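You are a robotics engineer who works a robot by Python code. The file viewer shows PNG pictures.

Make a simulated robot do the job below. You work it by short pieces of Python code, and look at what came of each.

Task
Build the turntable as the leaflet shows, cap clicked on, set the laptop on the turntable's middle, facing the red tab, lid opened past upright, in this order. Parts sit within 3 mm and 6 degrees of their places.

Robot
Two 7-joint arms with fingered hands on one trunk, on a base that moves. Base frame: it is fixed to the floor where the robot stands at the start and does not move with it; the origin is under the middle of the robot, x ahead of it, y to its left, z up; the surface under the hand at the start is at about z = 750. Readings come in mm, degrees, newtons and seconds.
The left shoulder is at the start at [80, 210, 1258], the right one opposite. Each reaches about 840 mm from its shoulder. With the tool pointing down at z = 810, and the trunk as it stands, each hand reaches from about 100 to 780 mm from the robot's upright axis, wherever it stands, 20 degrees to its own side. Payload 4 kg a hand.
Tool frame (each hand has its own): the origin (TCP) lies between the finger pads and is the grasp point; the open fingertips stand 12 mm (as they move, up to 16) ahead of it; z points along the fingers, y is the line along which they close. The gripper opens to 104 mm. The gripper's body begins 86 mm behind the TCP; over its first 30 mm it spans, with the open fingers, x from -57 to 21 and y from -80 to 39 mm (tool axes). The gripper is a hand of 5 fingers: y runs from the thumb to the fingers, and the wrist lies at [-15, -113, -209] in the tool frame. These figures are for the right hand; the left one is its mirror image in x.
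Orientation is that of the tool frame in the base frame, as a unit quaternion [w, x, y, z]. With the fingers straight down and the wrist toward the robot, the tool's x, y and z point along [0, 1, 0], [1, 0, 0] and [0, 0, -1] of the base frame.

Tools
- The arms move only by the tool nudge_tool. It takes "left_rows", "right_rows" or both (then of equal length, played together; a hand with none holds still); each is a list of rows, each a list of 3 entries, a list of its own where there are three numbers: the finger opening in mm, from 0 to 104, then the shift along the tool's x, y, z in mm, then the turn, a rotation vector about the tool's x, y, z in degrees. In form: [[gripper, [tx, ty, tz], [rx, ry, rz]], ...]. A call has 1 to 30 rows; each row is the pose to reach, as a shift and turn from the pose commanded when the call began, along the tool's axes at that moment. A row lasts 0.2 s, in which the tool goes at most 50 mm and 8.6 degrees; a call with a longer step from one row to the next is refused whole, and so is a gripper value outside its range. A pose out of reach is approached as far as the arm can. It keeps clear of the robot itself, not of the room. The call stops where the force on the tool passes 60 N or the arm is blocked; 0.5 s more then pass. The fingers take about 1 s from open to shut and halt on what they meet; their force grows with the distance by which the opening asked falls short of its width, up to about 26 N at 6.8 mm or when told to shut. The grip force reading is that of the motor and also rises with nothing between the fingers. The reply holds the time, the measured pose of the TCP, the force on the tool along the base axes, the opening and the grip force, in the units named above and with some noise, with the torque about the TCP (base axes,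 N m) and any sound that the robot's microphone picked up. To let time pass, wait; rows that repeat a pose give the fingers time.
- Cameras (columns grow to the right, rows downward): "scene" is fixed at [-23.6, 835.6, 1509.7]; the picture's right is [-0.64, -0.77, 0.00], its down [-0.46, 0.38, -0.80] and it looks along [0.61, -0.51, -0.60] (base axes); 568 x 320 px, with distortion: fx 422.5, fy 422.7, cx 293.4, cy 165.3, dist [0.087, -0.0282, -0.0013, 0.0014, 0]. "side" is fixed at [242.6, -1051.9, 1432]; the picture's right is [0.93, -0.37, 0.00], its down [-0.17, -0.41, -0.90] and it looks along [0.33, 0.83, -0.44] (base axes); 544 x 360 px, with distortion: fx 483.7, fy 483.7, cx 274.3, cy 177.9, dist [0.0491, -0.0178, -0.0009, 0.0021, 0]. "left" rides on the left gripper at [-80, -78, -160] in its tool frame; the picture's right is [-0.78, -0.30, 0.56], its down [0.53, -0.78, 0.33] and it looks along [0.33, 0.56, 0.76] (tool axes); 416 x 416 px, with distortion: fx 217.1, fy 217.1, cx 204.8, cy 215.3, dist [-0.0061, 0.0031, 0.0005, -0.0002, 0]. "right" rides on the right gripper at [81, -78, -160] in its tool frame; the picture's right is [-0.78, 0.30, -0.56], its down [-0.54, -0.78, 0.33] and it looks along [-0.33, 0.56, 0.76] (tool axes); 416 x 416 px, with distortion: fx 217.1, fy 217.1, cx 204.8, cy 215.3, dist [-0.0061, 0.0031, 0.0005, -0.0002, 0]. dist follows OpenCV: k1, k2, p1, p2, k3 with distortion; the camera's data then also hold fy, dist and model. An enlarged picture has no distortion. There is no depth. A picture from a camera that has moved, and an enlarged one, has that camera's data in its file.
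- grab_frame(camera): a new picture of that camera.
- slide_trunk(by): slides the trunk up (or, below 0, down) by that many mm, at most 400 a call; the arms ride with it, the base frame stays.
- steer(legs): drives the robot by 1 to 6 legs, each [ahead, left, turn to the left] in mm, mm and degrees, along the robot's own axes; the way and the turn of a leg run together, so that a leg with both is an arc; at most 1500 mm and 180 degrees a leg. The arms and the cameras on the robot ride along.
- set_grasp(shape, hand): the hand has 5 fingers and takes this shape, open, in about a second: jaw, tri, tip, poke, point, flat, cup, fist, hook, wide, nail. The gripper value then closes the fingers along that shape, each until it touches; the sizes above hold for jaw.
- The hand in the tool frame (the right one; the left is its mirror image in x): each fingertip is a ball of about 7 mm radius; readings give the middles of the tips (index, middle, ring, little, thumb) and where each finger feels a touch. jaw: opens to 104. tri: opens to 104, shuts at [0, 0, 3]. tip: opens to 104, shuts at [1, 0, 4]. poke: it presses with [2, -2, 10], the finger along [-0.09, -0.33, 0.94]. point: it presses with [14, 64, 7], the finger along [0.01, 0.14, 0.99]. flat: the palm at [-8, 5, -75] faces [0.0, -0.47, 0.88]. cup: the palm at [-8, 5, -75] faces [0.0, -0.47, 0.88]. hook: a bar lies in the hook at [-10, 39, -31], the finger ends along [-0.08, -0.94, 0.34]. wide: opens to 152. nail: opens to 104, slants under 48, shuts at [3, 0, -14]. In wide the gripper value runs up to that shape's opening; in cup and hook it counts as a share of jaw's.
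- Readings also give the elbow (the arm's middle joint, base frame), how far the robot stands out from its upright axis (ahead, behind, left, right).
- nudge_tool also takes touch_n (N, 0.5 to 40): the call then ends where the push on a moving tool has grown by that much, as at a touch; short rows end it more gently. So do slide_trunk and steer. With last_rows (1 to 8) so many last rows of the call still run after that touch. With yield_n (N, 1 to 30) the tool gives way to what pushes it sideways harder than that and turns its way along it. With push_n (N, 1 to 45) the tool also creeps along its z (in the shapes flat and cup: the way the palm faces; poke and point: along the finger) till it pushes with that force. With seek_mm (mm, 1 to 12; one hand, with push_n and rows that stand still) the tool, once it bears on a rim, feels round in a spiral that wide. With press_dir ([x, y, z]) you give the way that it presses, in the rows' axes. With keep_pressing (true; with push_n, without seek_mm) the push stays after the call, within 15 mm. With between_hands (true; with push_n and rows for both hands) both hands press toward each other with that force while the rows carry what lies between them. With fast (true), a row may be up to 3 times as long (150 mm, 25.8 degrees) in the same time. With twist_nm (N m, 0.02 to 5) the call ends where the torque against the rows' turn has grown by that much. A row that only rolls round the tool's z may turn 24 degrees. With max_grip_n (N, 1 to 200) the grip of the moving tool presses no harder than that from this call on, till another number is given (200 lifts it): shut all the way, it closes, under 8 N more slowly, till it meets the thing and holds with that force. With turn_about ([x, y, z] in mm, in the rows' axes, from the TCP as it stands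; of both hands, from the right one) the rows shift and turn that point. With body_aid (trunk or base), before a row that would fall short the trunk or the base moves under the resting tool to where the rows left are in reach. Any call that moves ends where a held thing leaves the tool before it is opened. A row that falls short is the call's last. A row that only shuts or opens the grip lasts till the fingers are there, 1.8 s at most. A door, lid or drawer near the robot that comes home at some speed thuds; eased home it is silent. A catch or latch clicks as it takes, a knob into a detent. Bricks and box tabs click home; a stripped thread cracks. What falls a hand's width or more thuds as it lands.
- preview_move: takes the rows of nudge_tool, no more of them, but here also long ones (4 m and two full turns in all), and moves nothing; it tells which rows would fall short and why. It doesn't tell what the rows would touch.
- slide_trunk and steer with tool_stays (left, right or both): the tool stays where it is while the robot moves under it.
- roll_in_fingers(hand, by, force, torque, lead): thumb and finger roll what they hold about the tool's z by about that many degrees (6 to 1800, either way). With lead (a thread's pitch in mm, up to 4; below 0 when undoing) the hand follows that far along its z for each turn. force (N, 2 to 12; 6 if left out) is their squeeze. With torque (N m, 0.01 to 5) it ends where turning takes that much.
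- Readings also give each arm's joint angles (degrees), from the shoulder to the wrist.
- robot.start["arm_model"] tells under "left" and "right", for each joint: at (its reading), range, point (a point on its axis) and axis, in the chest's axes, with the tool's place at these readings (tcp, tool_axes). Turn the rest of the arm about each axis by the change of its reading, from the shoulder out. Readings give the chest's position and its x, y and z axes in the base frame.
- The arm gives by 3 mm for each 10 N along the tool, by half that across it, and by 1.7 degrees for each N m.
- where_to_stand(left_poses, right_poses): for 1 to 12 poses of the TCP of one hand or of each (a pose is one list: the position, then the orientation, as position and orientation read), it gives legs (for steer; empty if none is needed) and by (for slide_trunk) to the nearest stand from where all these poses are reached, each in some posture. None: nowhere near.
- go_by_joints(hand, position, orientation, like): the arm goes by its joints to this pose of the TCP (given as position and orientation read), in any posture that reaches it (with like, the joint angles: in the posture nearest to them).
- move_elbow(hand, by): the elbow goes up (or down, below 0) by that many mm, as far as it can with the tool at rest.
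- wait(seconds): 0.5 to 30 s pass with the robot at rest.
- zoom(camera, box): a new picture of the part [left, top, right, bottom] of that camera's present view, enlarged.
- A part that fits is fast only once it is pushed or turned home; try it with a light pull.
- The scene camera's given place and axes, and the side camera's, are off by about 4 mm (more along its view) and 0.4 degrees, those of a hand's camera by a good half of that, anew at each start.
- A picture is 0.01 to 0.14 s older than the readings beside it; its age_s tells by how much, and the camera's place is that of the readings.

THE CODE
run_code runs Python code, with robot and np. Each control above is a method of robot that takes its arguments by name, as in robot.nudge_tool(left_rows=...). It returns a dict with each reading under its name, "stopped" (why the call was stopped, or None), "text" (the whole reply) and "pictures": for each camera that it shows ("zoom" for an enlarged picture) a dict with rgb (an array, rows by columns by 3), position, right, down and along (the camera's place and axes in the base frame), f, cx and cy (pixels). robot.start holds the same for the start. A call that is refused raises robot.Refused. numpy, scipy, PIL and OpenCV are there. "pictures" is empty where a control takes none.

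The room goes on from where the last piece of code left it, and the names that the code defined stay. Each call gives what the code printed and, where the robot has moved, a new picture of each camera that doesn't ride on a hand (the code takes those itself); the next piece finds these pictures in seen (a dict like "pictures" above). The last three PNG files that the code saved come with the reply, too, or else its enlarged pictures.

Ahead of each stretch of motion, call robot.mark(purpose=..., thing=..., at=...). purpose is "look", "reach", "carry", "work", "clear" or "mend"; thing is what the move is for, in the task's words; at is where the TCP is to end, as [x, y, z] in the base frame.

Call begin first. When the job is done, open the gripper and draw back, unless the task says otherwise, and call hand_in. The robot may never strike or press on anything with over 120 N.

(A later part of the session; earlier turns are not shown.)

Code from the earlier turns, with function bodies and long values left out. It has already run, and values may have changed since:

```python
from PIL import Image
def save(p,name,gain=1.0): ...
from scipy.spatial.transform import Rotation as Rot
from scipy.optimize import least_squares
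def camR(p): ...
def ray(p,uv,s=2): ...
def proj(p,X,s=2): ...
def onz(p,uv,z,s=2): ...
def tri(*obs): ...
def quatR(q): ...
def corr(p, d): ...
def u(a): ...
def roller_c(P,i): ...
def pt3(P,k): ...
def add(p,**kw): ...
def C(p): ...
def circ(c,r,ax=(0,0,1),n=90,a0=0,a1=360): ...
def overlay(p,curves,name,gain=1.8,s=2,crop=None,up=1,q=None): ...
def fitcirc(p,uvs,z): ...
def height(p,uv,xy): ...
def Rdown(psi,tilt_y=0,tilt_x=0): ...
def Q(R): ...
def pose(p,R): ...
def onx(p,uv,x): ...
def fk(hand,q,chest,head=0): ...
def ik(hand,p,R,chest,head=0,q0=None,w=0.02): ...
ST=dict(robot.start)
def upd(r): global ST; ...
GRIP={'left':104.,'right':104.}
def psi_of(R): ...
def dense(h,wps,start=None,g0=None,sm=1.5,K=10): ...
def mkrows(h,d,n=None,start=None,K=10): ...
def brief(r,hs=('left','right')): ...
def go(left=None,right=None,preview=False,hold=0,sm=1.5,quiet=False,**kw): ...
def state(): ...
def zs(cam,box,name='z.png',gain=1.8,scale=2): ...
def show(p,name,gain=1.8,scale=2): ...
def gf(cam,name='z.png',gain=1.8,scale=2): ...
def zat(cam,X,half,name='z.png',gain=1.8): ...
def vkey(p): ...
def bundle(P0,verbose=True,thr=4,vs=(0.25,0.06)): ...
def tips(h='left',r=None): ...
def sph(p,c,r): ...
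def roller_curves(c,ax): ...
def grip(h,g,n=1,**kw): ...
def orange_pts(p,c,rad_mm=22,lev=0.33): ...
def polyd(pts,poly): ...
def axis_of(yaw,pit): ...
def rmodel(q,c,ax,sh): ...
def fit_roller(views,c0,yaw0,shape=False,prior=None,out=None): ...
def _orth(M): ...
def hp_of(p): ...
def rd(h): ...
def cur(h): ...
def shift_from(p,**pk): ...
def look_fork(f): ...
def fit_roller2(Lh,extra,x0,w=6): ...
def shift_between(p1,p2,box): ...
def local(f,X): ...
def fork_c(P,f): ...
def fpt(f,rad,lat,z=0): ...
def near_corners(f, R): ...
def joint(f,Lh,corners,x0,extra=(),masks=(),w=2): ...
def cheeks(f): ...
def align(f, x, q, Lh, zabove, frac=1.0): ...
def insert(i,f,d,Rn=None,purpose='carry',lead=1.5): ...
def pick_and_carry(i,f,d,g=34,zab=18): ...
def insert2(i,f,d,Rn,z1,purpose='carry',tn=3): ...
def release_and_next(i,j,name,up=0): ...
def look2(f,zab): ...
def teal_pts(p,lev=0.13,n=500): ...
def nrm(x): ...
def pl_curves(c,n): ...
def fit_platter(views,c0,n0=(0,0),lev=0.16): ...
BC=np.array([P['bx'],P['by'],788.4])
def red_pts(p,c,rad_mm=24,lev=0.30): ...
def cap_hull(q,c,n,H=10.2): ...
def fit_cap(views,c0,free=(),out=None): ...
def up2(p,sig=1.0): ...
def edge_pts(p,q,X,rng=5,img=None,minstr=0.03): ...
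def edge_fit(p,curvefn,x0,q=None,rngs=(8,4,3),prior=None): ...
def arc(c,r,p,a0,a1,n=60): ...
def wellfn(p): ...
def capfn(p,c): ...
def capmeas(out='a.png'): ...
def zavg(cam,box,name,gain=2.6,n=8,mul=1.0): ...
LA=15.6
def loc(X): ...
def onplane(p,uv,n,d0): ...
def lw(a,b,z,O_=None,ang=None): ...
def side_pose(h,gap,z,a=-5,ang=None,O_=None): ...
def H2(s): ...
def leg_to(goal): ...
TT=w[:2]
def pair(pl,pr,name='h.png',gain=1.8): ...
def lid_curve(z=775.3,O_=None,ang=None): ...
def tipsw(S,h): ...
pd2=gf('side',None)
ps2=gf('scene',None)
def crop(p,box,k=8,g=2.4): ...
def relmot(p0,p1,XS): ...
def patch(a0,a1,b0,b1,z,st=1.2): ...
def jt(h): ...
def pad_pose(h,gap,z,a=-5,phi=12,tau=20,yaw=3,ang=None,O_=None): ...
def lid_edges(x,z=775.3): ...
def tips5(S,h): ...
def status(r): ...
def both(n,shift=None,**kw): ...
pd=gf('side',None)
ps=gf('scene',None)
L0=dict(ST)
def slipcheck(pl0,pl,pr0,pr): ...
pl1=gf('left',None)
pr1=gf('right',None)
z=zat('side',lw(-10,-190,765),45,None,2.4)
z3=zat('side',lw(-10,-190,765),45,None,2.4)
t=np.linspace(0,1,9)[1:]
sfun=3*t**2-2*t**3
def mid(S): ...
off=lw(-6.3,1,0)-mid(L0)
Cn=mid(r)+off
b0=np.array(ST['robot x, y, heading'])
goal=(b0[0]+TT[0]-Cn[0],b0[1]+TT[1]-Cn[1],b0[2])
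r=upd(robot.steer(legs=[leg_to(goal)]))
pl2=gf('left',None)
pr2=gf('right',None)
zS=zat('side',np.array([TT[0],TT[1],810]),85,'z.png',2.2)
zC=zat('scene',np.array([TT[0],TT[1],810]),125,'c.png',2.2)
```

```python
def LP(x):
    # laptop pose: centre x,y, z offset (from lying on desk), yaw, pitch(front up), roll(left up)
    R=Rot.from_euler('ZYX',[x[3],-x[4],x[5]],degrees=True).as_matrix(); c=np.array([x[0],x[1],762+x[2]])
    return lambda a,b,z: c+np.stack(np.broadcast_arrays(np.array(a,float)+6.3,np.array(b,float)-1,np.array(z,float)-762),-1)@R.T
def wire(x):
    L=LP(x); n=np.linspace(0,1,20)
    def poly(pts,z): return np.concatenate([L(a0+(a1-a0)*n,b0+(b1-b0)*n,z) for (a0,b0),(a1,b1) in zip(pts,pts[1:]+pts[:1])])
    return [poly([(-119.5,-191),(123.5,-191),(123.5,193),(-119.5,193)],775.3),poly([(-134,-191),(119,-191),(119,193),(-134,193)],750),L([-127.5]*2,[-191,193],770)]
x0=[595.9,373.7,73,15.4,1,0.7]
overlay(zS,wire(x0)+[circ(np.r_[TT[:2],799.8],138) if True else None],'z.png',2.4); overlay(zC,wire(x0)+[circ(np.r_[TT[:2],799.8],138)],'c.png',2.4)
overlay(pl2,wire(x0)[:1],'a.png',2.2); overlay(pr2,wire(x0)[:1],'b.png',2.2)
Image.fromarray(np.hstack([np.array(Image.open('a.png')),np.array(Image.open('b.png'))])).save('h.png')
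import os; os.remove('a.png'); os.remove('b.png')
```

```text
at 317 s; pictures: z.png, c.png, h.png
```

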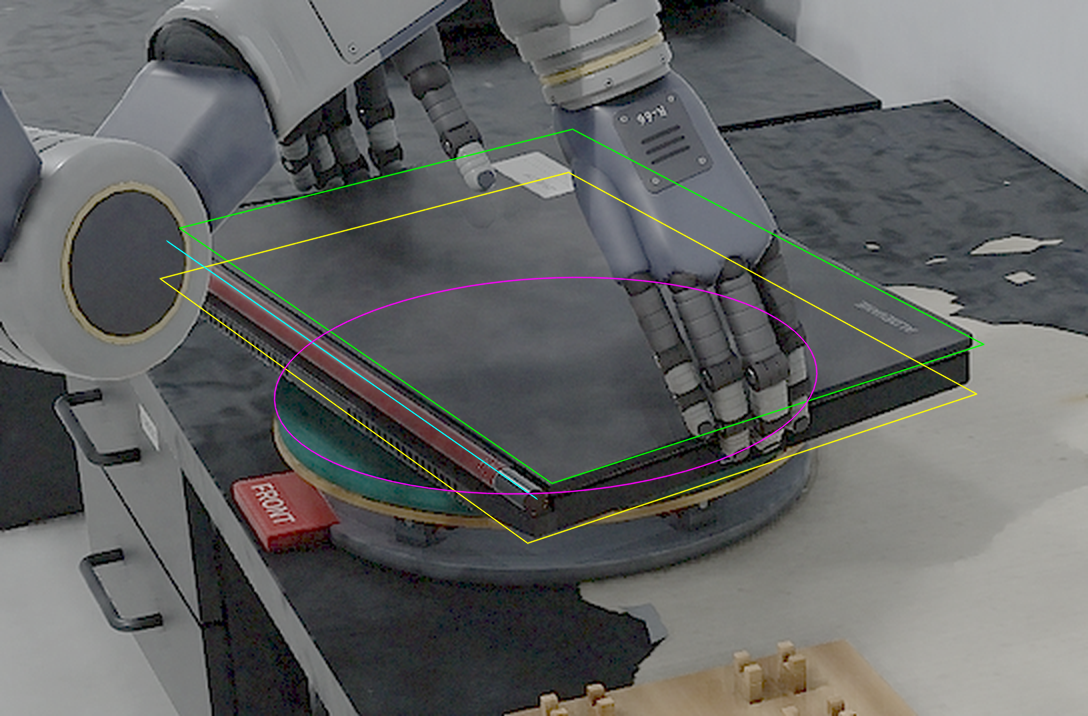

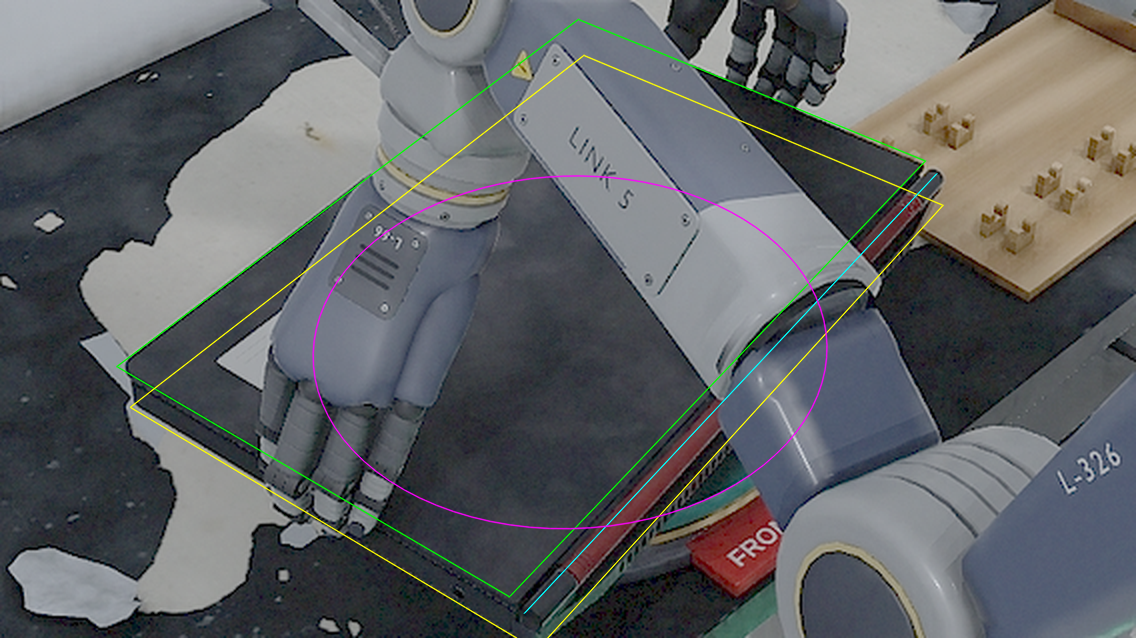

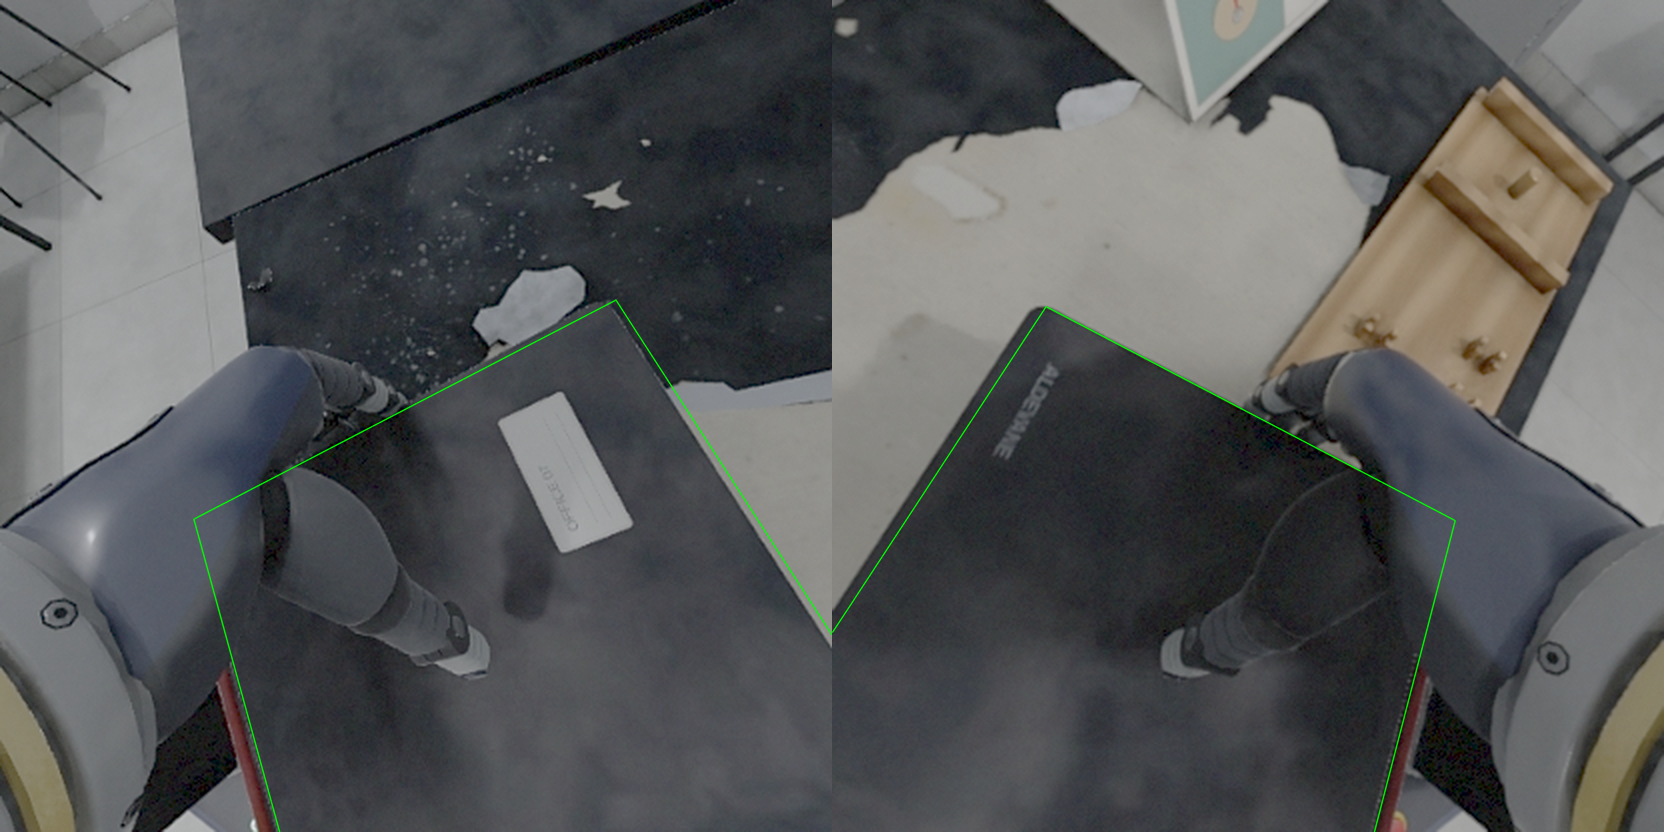

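```python
L=LP(x0)
zA=zat('side',L(-120,-191,760)+[10,0,-10],36,'a.png',2.6)
zB=zat('side',L(100,-191,760)+[-20,0,0],36,'b.png',2.6)
zD=zat('scene',L(100,193,765),45,None,2.6)
zE=zat('scene',L(-120,180,765),50,None,2.6)
zF=zat('scene',L(-120,-191,765),45,None,2.6)
ims=[]
for p in(zD,zE,zF):
    show(p,'t.png',2.6,2); ims.append(np.array(Image.open('t.png')))
os.remove('t.png'); Image.fromarray(np.vstack(ims)).save('c.png')
```

```text
at 326 s; pictures: a.png, b.png, c.png
```

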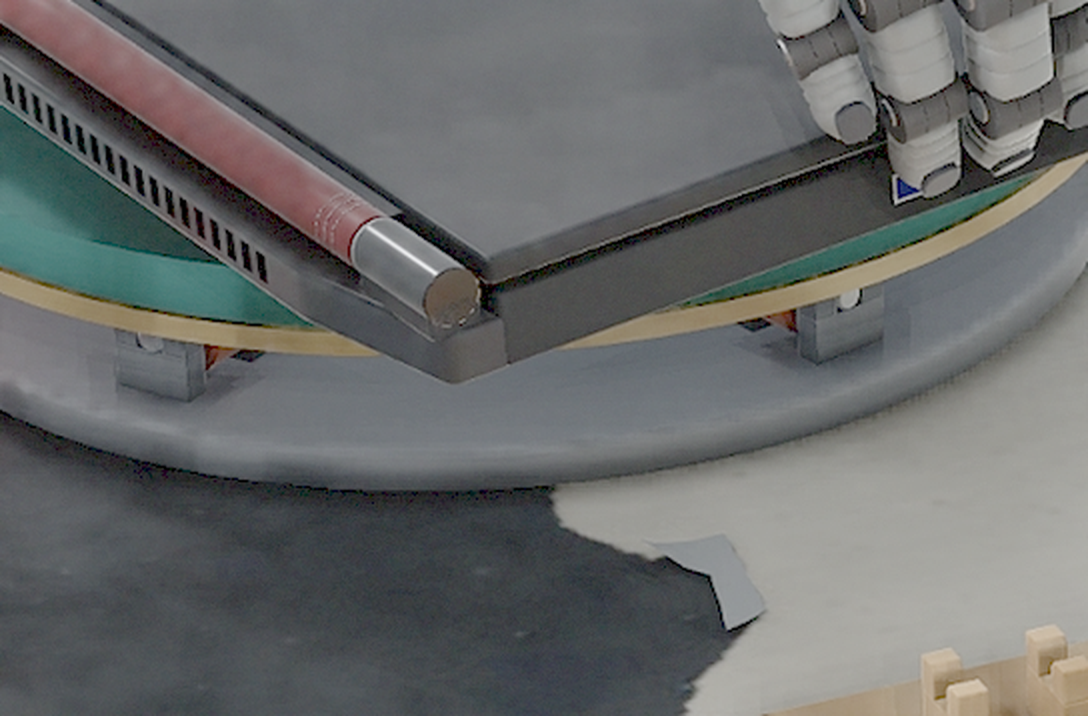

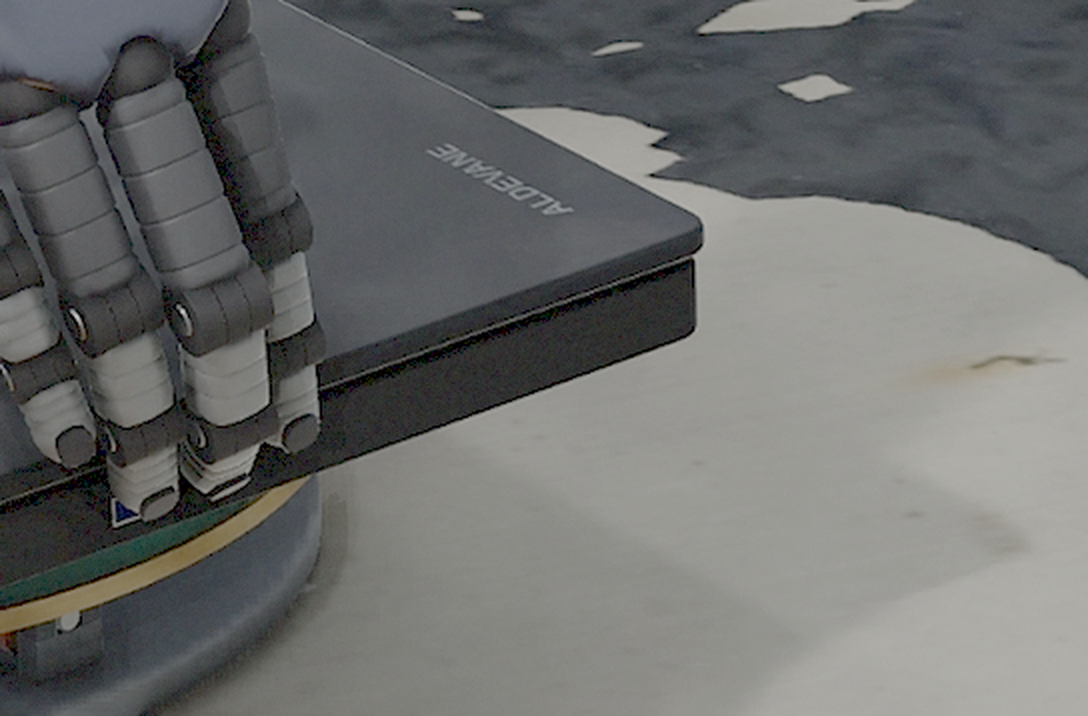

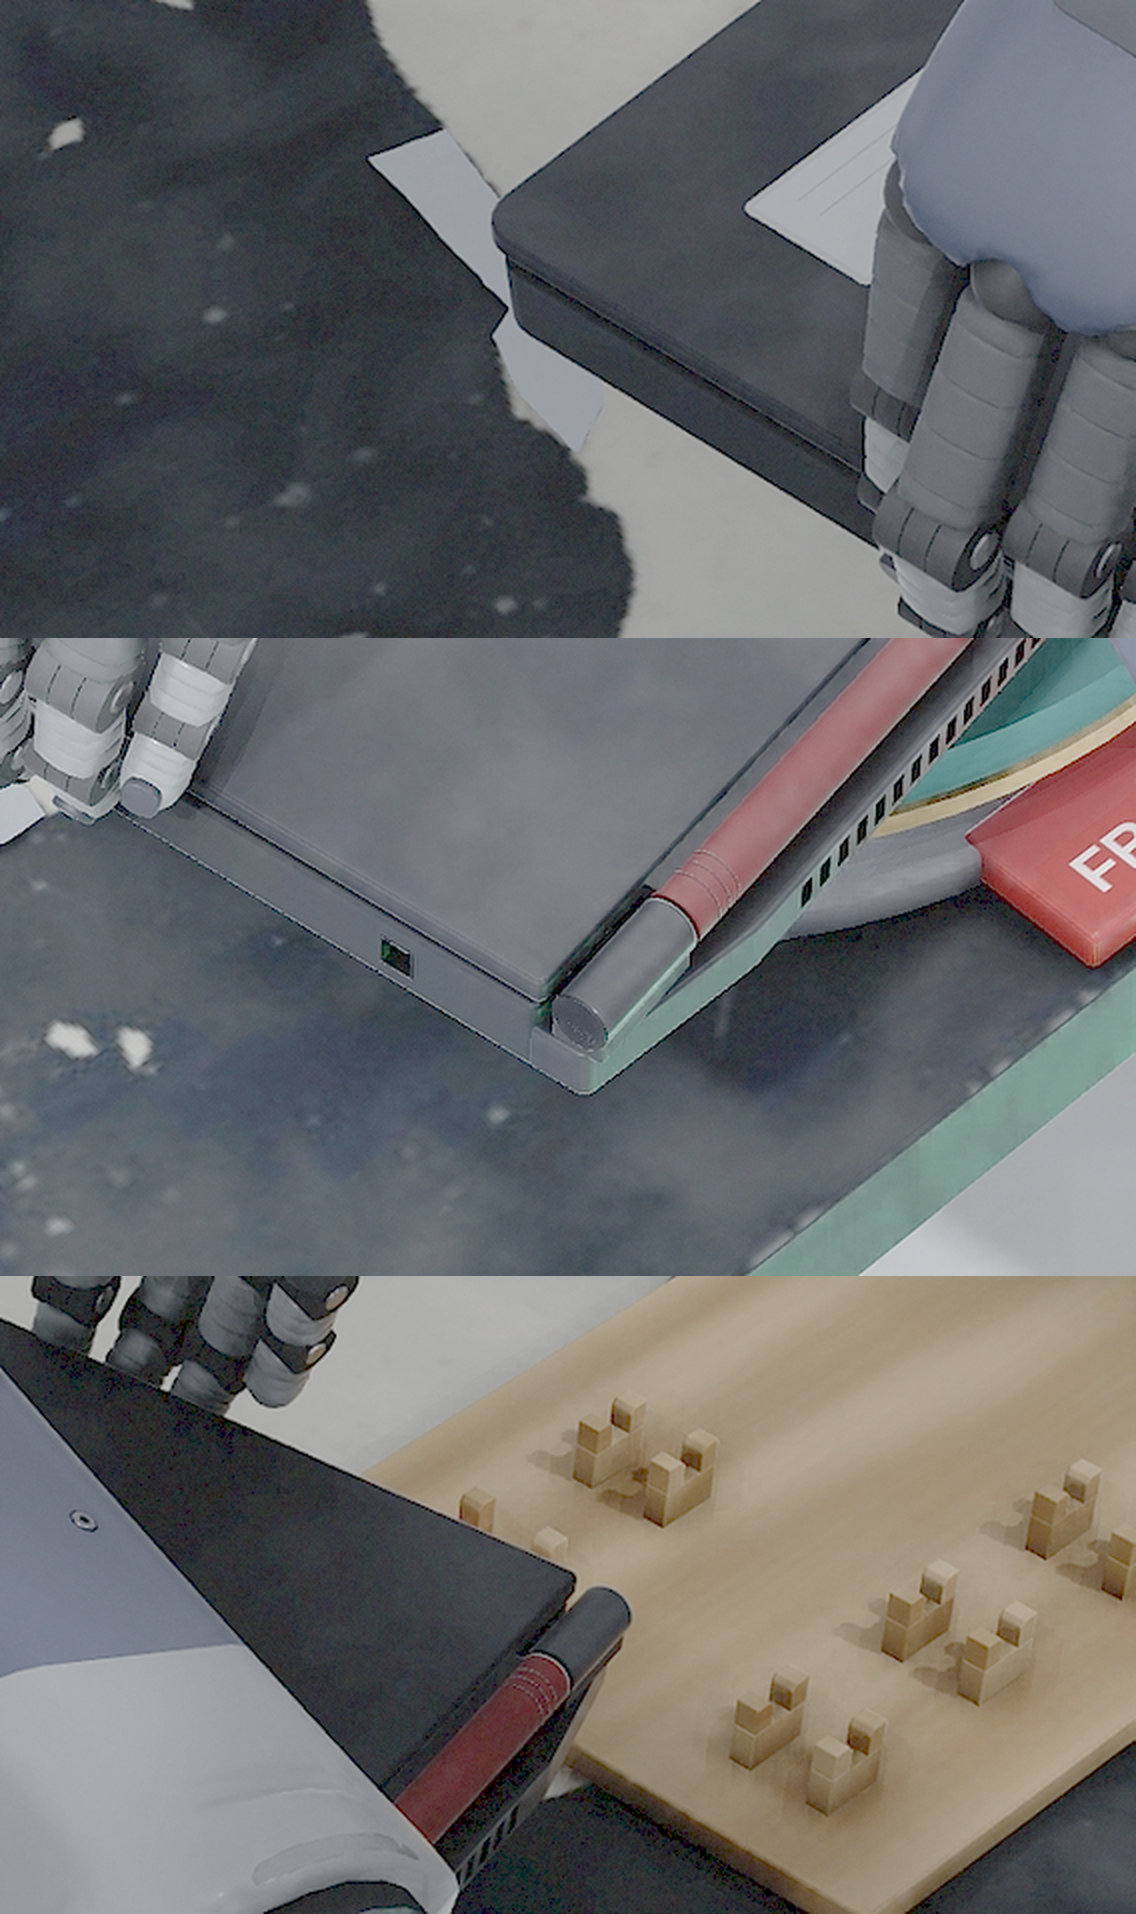

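```python
def linres(p,A,B,pts):
    q=C(p); uv=proj(q,np.array([A,B])); d=uv[1]-uv[0]; n=np.array([d[1],-d[0]])/np.linalg.norm(d)
    sc=2*p['f']/np.linalg.norm((A+B)/2-q['position'])
    return (np.array(pts,float)-uv[0])@n/sc
def ptres(p,X,uv):
    q=C(p); return (proj(q,X)[0]-uv)/(2*p['f']/np.linalg.norm(X-q['position']))
names=['w','lidf','zb','step','rear','shelf','hw','basef','hz']
def res(y):
    L=LP(y[:6]); w,lf,zb,st,re,sh,hw,bf,hz=y[6:]; bl,br=1+w,1-w; r=[]
    r+=[ptres(zA,L(-127.5,1-hw,hz),[452,297]),ptres(zE,L(-127.5,1+hw,hz),[581,383])]
    r+=[linres(zA,L(-120,br,zb),L(100,br,zb),[(511,363),(690,302),(880,237)]),linres(zB,L(-120,br,zb),L(100,br,zb),[(320,472),(500,404),(680,340)])]
    r+=[linres(zD,L(-120,bl,zb),L(100,bl,zb),[(527,339),(700,440),(870,541)]),linres(zE,L(-120,bl,zb),L(100,bl,zb),[(130,177),(350,317),(530,428)])]
    r+=[ptres(zA,L(st,br,zb),[509,363]),ptres(zE,L(st,bl,zb),[530,428])]
    r+=[linres(zB,L(lf,-180,775.3),L(lf,100,775.3),[(285,2),(500,112),(685,209)]),linres(zD,L(lf,180,775.3),L(lf,0,775.3),[(755,2),(630,100),(510,192)])]
    r+=[linres(zF,L(-120,br,775.3),L(100,br,775.3),[(0,42),(300,176),(565,294)]),linres(zS,L(-120,bl,775.3),L(100,bl,775.3),[(245,207)])*0.3]
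    r+=[linres(zA,L(sh,-140,zb),L(sh,100,zb),[(265,290),(0,105)]),linres(zE,L(sh,140,zb),L(sh,-100,zb),[(810,274),(1045,7)])]
    r+=[ptres(zA,L(re+1,br+1,zb),[452,383])*0.5,ptres(zE,L(re+1,bl-1,zb),[585,457])*0.5]
    r+=[linres(zB,L(bf-2,br+2,zb),L(bf-2,br+2,768),[(696,270),(696,325)]),linres(zD,L(bf-2,bl-2,zb),L(bf-2,bl-2,768),[(508,270),(512,305)])]
    r+=[[(w-192)/1.0,(zb-751.5)/2,(hz-770)/0.7,(lf-123.5)/1.]]
    return np.concatenate([np.ravel(t) for t in r])
s=least_squares(res,x0+[192,123.5,751,-120,-134,-143,190,119,770],loss='soft_l1',f_scale=0.5); y=s.x
print(np.round(y[:6],2),dict(zip(names,np.round(y[6:],1).tolist()))); print(np.round(s.fun,1))
def wire(x,y=y):
    L=LP(x); n=np.linspace(0,1,20); w,lf,zb,st,re,sh,hw,bf,hz=y[6:]
    def poly(pts,z): return np.concatenate([L(a0+(a1-a0)*n,b0+(b1-b0)*n,z) for (a0,b0),(a1,b1) in zip(pts,pts[1:]+pts[:1])])
    return [poly([(st,1-w),(lf,1-w),(lf,1+w),(st,1+w)],775.3),poly([(re,1-w),(bf,1-w),(bf,1+w),(re,1+w),(sh,141),(sh,-139)],zb),L([-127.5]*2,[1-hw,1+hw],hz)]
cs=[circ(np.r_[TT[:2],799.8],138)]+pl_curves(np.r_[TT[:2],799.8],np.array([0,0,1.]))[:0]
overlay(zA,wire(y[:6])+cs,'a.png',2.6); overlay(zE,wire(y[:6])+cs,'b.png',2.6); overlay(zB,wire(y[:6])+cs,'c.png',2.6)
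print(TT,BC)
```

```text
[594.5 374.3  72.9  15.9   2.6   0.8] {'w': 191.9, 'lidf': 123.4, 'zb': 752.7, 'step': -117.8, 'rear': -130.5, 'shelf': -138.2, 'hw': 190.3, 'basef': 119.9, 'hz': 770.1}
[-0.1  0.3 -0.  -0.1  0.5 -0.4 -1.3 -0.1  0.3 -0.2  0.1 -0.5 -0.8 -0.8  0.3  0.5 -0.1  0.7 -0.  -0.6  0.1  0.   0.5  0.4 -0.  -0.1 -0.8  0.3  1.2  1.2 -0.7
 -0.2 -0.5 -0.2  0.   0.1  0.1 -0.3 -0.2  0.1 -0.2  0.1 -0.1  0.6  0.1 -0.1]
[591.8 372.4] [591.6 370.6 788.4]
at 326 s; pictures: a.png, b.png, c.png
```

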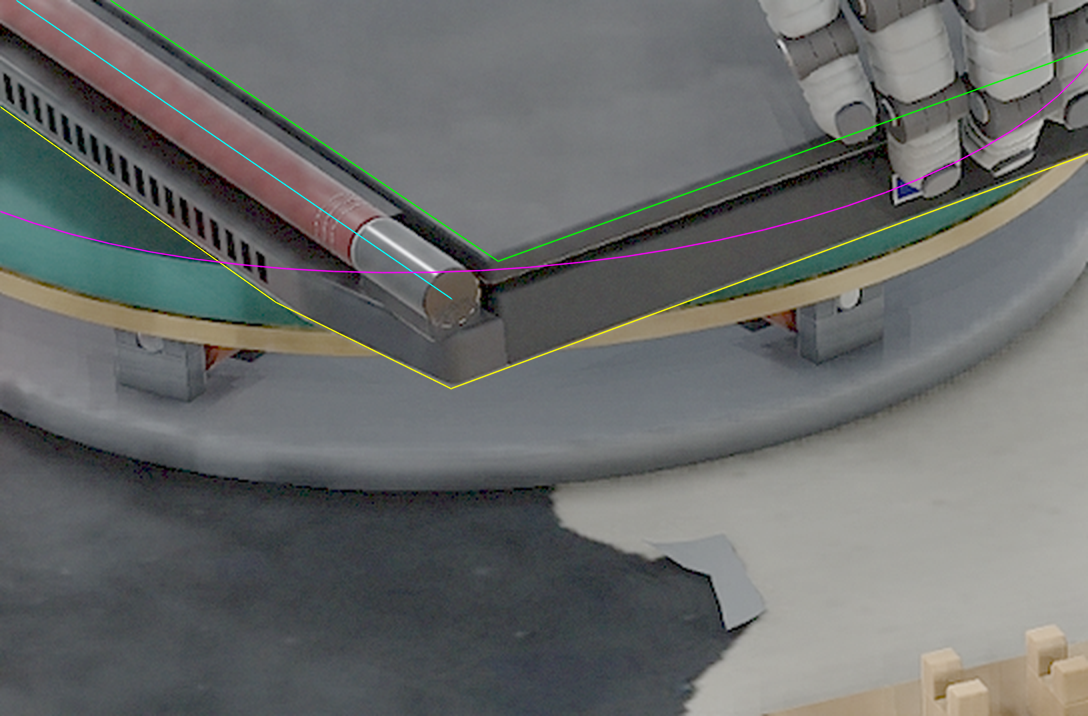

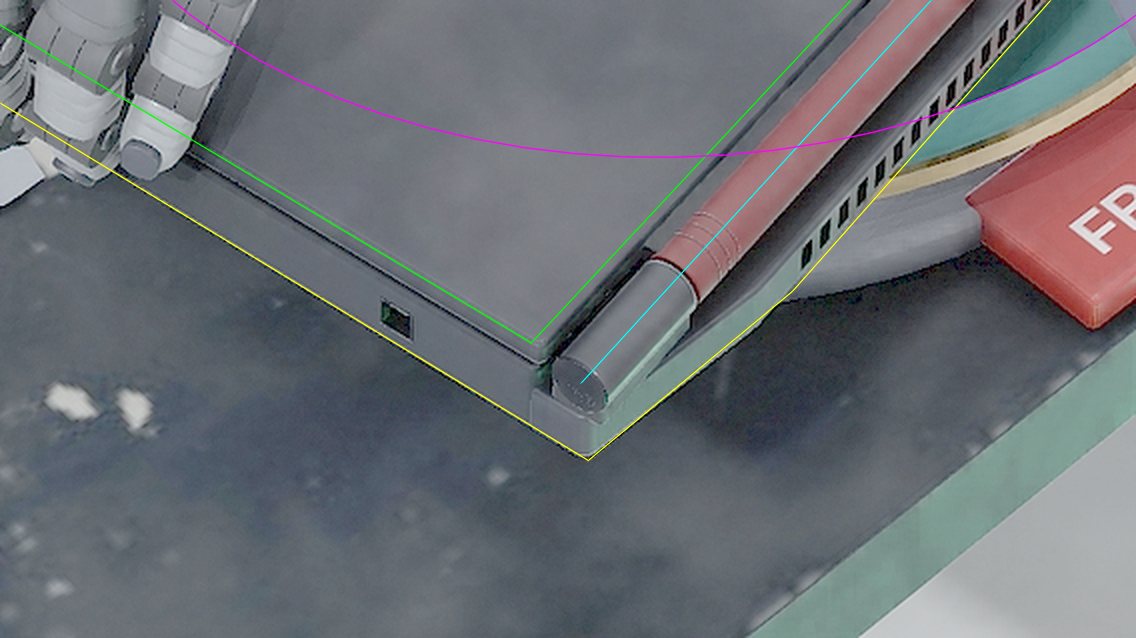

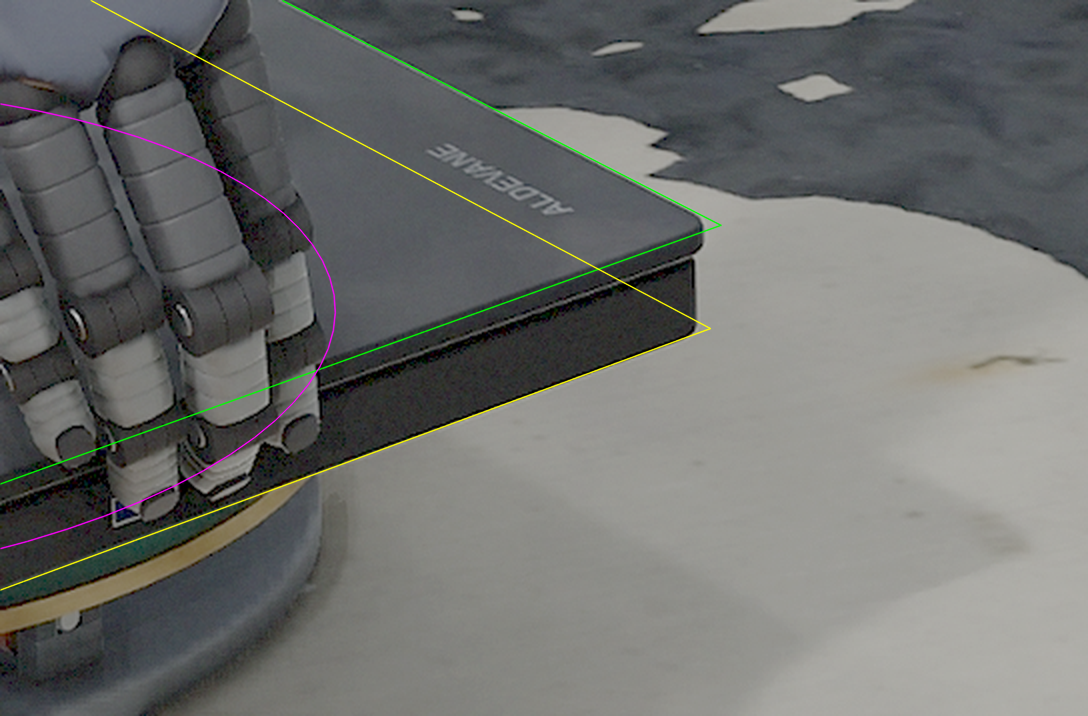

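```python
def ringfn(x):
    out=[]
    for r_,z_ in((138,799.8),(138,787.7)):
        pass
for views in ([ps2,pd2],[ps,pd],[ps2,pd2,zA,zE],[ps2,zS]):
    x=fit_platter(views,[591.8,372.4,787.7])
cs=pl_curves(np.array([591.8,372.4,787.7]),np.array([0,0,1.]))
overlay(ps2,cs,'a.png',1.8,crop=(430,340,700,550),up=4); overlay(pd2,cs,'b.png',1.8,crop=(310,260,530,390),up=4)
```

```text
platter [591.96, 374.58, 791.71, 0.25, -0.78] inl 0.21
platter [591.92, 374.19, 791.71, 0.18, -0.65] inl 0.23
platter [590.27, 373.73, 789.95, 0.11, -1.68] inl 0.18
platter [595.38, 371.09, 788.9, -0.95, 0.1] inl 0.32
at 326 s; pictures: a.png, b.png
```

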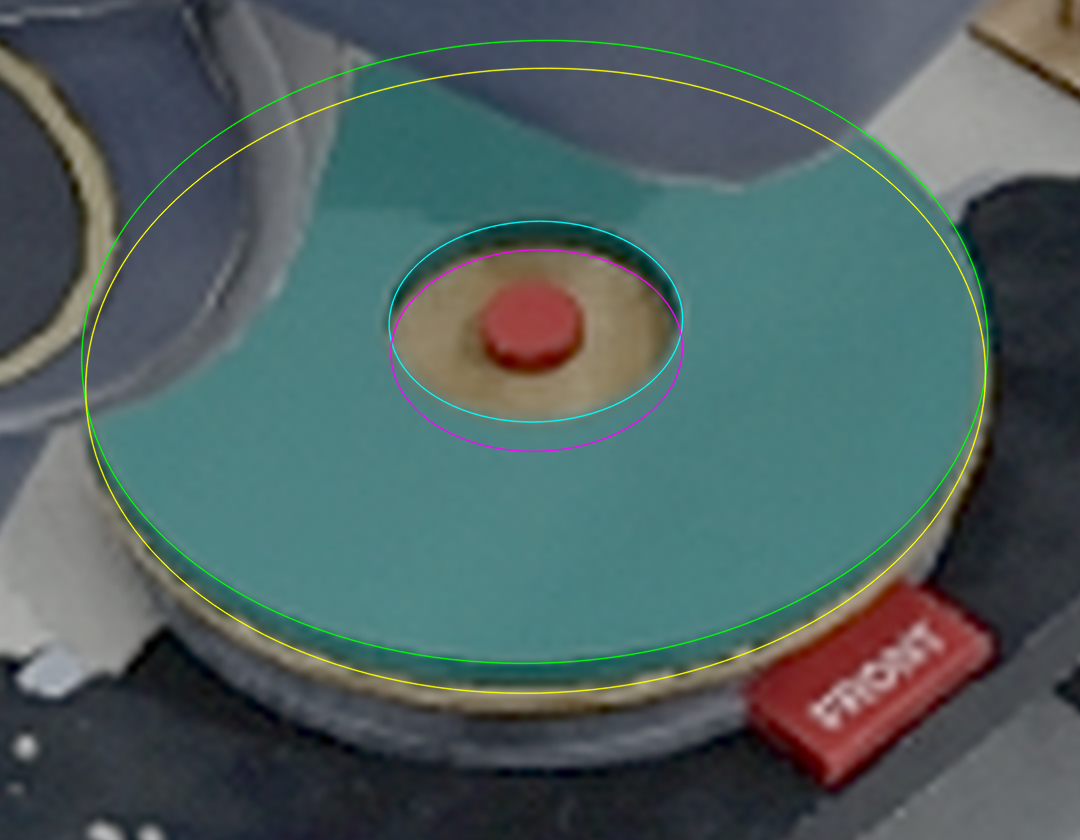

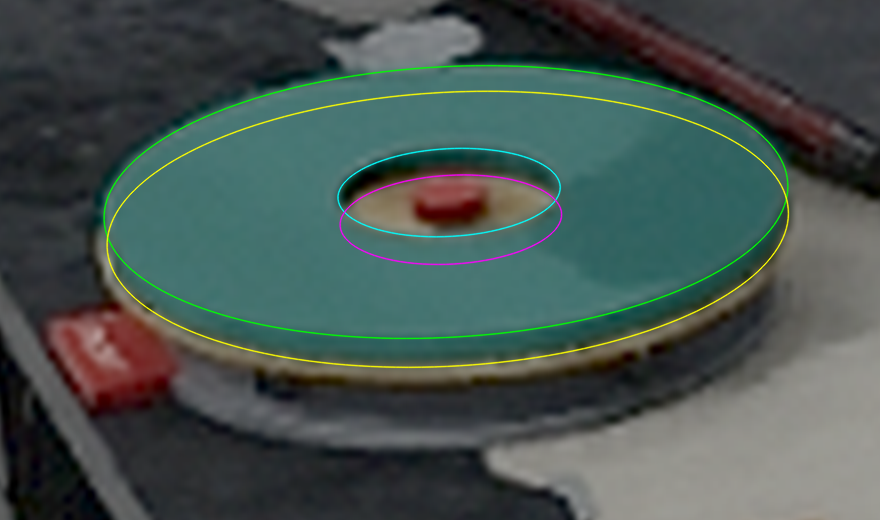

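```python
def carry(c,dp,rv,fr,**kw):
    rows={}
    for h in('left','right'):
        p,R=rd(h); rr=[]
        for f in fr:
            Q=Rot.from_rotvec(np.radians(np.array(rv,float))*min(f,1)).as_matrix(); p1=c+Q@(p-c)+np.array(dp)*f
            rr.append([GRIP[h],[float(t) for t in R.T@(p1-p)],[float(t) for t in np.degrees(Rot.from_matrix(R.T@Q@R).as_rotvec())]])
        rows[h+'_rows']=rr
    r=upd(robot.nudge_tool(**rows,**kw)); print('t',r['time'],'stopped',r['stopped']); status(r)
    for l in r['text'].split('\n'):
        if not l.startswith(('left','right','time','trunk','robot x','stands','chest')): print('  |',l)
    return r
c=np.array([594.5,374.3,834.9]); rv=u(15.9+90)*2.4-u(15.9)*0.8
print(Rot.from_rotvec(np.radians(rv)).as_matrix()@(LP(y[:6])(100,1,762)-c),Rot.from_rotvec(np.radians(rv)).as_matrix()@(LP(y[:6])(-6.3,190,762)-c))
M0=mid(ST)
r=carry(c,[-2.6,-1.7,-15],rv,[0.1,0.35,0.65,0.9,1,1],push_n=31,between_hands=True)
print(mid(r)-M0)
x1=[591.9,372.6,57.9,15.9,0.2,0]
def views5(x):
    L=LP(x)
    return [zat('side',L(-120,-191,760)+[10,0,-10],36,None),zat('side',L(100,-191,760)+[-20,0,0],36,None),zat('scene',L(100,193,765),45,None),zat('scene',L(-120,180,765),50,None),zat('scene',L(-120,-191,765),45,None)]
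V=views5(x1)
def sheet(V,curves,name,gain=2.6):
    ims=[]
    for p in V:
        overlay(p,curves,'t.png',gain); ims.append(np.array(Image.open('t.png')))
    os.remove('t.png'); Image.fromarray(np.vstack(ims)).save(name)
sheet(V[:2],wire(x1),'a.png'); sheet(V[2:],wire(x1),'b.png')
```

```text
[102.2  29.2   0.4] [-51.9 181.8  -0.2]
t 329.2 stopped None
left pos [-312.3  -21.9  848.4] psi 106.7 z [0.249, -0.245, -0.937] F [ -0.4  31.4 -12.4] T [0.11, -0.2, -0.36]
   tips [[-5.9, 57.0, 2.1], [11.2, 58.8, 4.1], [28.6, 60.0, 0.2], [42.5, 56.9, -19.0], [0.1, -59.4, 2.5]]
   world [[-307.2, 32.0, 829.7], [-323.7, 31.9, 824.5], [-341.5, 33.0, 825.0], [-358.5, 34.9, 841.8], [-310.9, -79.1, 864.5]]
   touch [[-5.4, 53.3, 3.2], [11.1, 55.9, 5.2], [27.6, 56.3, 1.4], None, None]
right pos [-314.6 -304.4  849.6] psi -75.6 z [0.091, 0.32, -0.943] F [  0.  -32.  -10.4] T [-0.12, -0.16, 0.28]
   tips [[6.0, 57.8, 3.7], [-10.4, 60.0, 3.9], [-28.5, 59.1, -0.8], [-42.6, 57.2, -19.6], [0.1, -59.5, 0.7]]
   world [[-309.2, -359.1, 830.2], [-325.3, -360.0, 826.8], [-344.0, -359.2, 828.6], [-361.1, -361.7, 844.6], [-313.1, -247.3, 866.3]]
   touch [[5.8, 53.7, 2.7], [-10.5, 55.8, 4.4], [-28.3, 56.1, 0.5], None, None]
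[ -0.6  -0.2 -15.2]
at 335 s; pictures: scene, side, a.png, b.png
```

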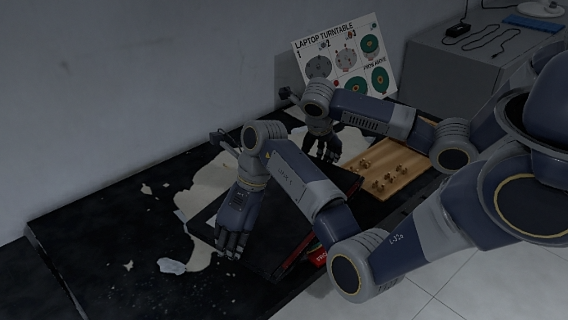

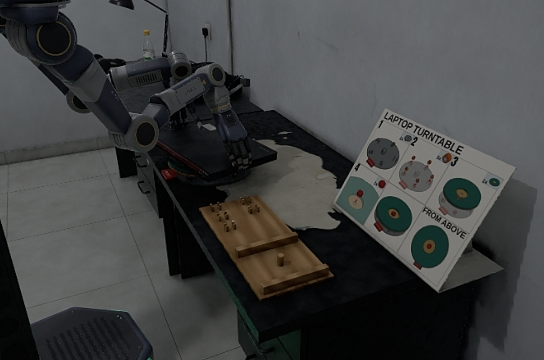

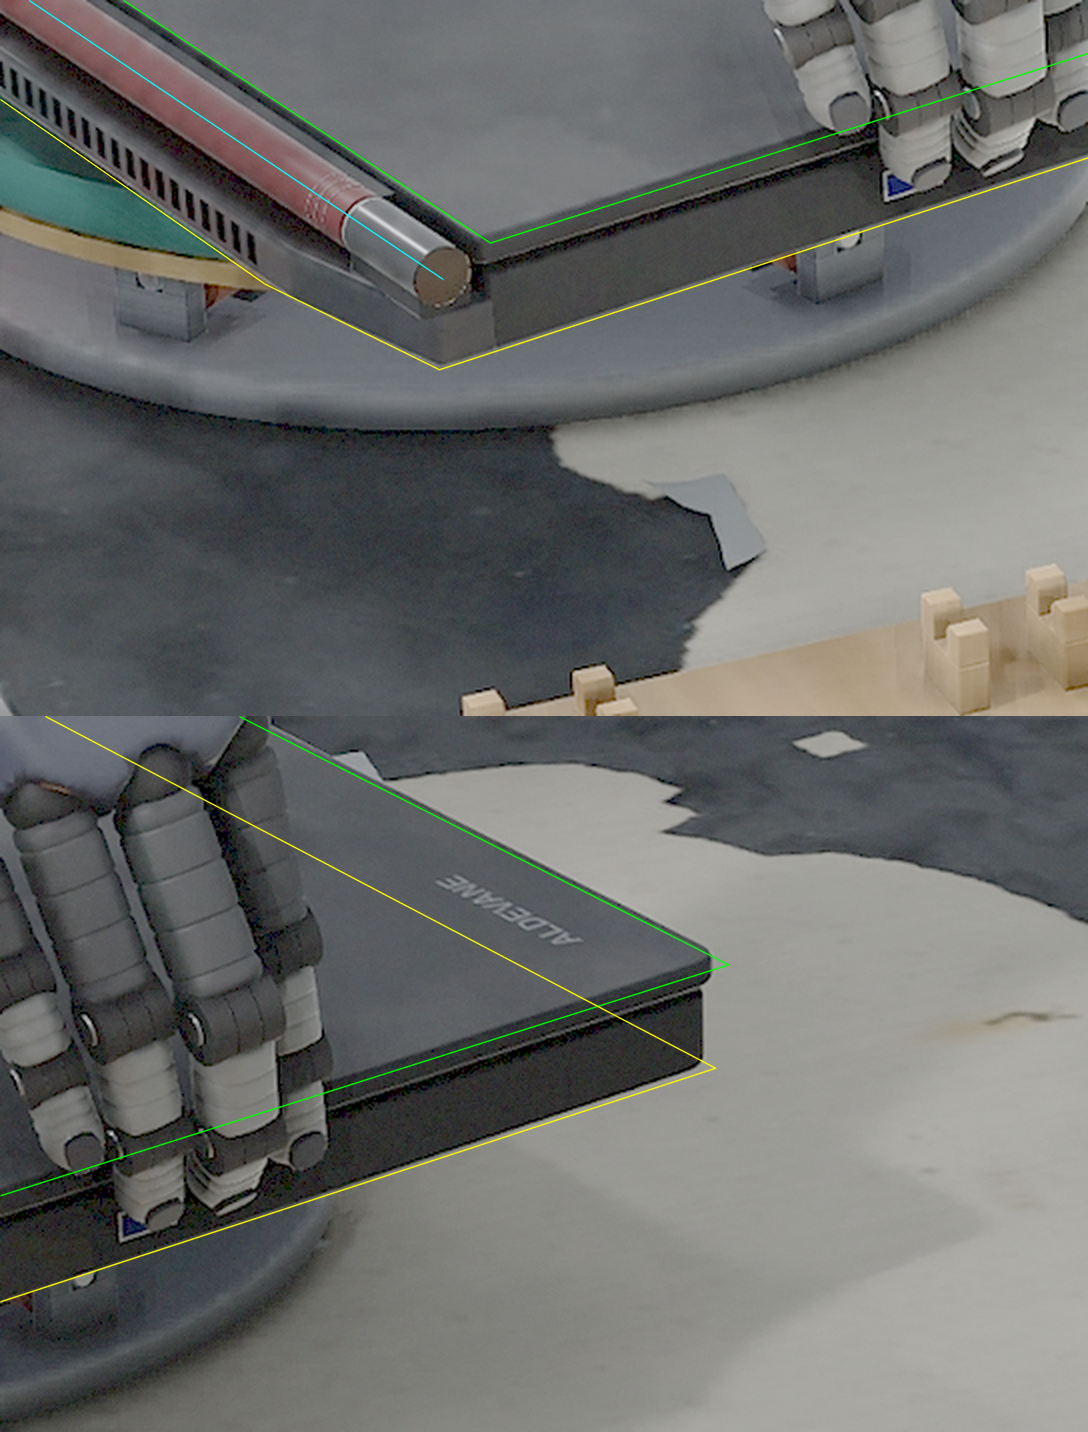

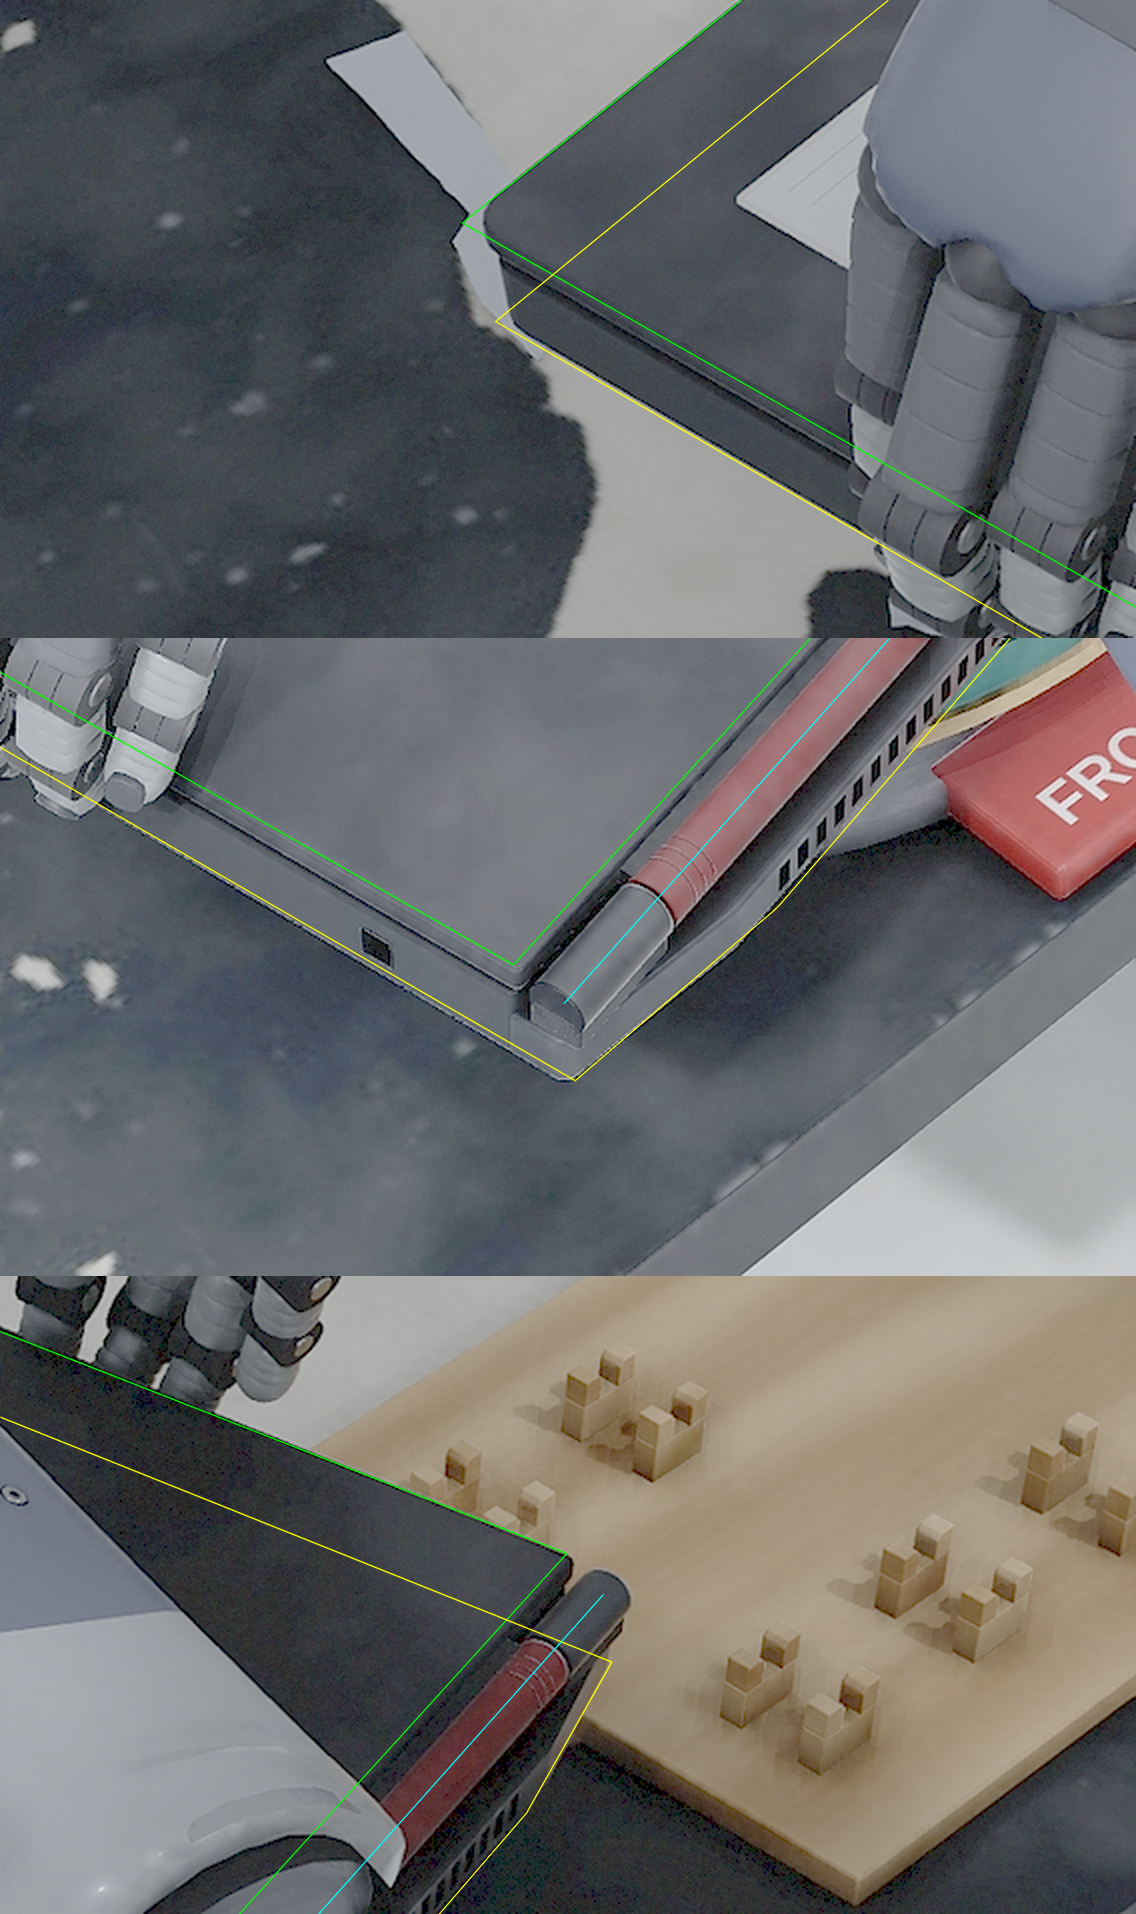

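```python
db=-u(15.9+90)*1.0
sh=[db*min(1,(i+1)/2)+[0,0,-2.0*(i+1)] for i in range(9)]
M0=mid(ST)
try:
    r=both(9,shift=sh,push_n=30,between_hands=True,touch_n=9)
except robot.Refused as e:
    print('refused',e); r=both(7,shift=sh[:6]+[sh[5]],push_n=30,between_hands=True)
print(mid(r)-M0)
x1=[591.9,372.6,52.2,15.9,0,0]
V=views5(x1); sheet(V[:2],wire(x1),'a.png'); sheet(V[2:4],wire(x1),'b.png')
```

```text
t 340.0 stopped stopped in row 9 (left hand): the force on the tool changed by as much as was asked; the commanded pose now lies on the row's line, as far along as the tool got
left pos [-313.5  -14.3  833.3] psi 107.0 z [0.245, -0.216, -0.945] F [ 0.2 16.6 -3.4] T [0.16, -0.05, -0.18]
   tips [[-6.6, 49.0, 5.0], [10.9, 51.2, 4.3], [26.6, 52.0, 2.4], [42.5, 56.9, -19.0], [0.1, -59.4, 2.5]]
   world [[-307.3, 31.8, 815.8], [-324.7, 32.8, 813.0], [-340.5, 33.0, 812.0], [-360.0, 42.4, 828.2], [-311.7, -72.0, 847.7]]
   touch [[-5.2, 44.2, 5.4], [11.0, 46.9, 6.2], [27.6, 47.0, 3.5], None, None]
right pos [-315.1 -313.8  836.1] psi -75.8 z [0.1, 0.294, -0.951] F [  0.8 -17.3  -3.3] T [-0.17, -0.06, 0.13]
   tips [[5.7, 49.8, 5.4], [-11.1, 50.6, 4.9], [-27.3, 56.1, 2.1], [-42.6, 57.2, -19.6], [0.1, -59.5, 0.7]]
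   world [[-309.7, -360.9, 818.8], [-326.3, -360.6, 816.3], [-342.9, -365.5, 814.8], [-361.8, -371.1, 832.7], [-313.5, -256.3, 851.2]]
   touch [[6.0, 46.6, 7.0], [-10.4, 47.8, 6.1], None, None, None]
  | stopped in row 9 (left hand): the force on the tool changed by as much as was asked; the commanded pose now lies on the row's line, as far along as the tool got
[ -0.6  -1.1 -14.3]
at 346 s; pictures: scene, side, a.png, b.png
```

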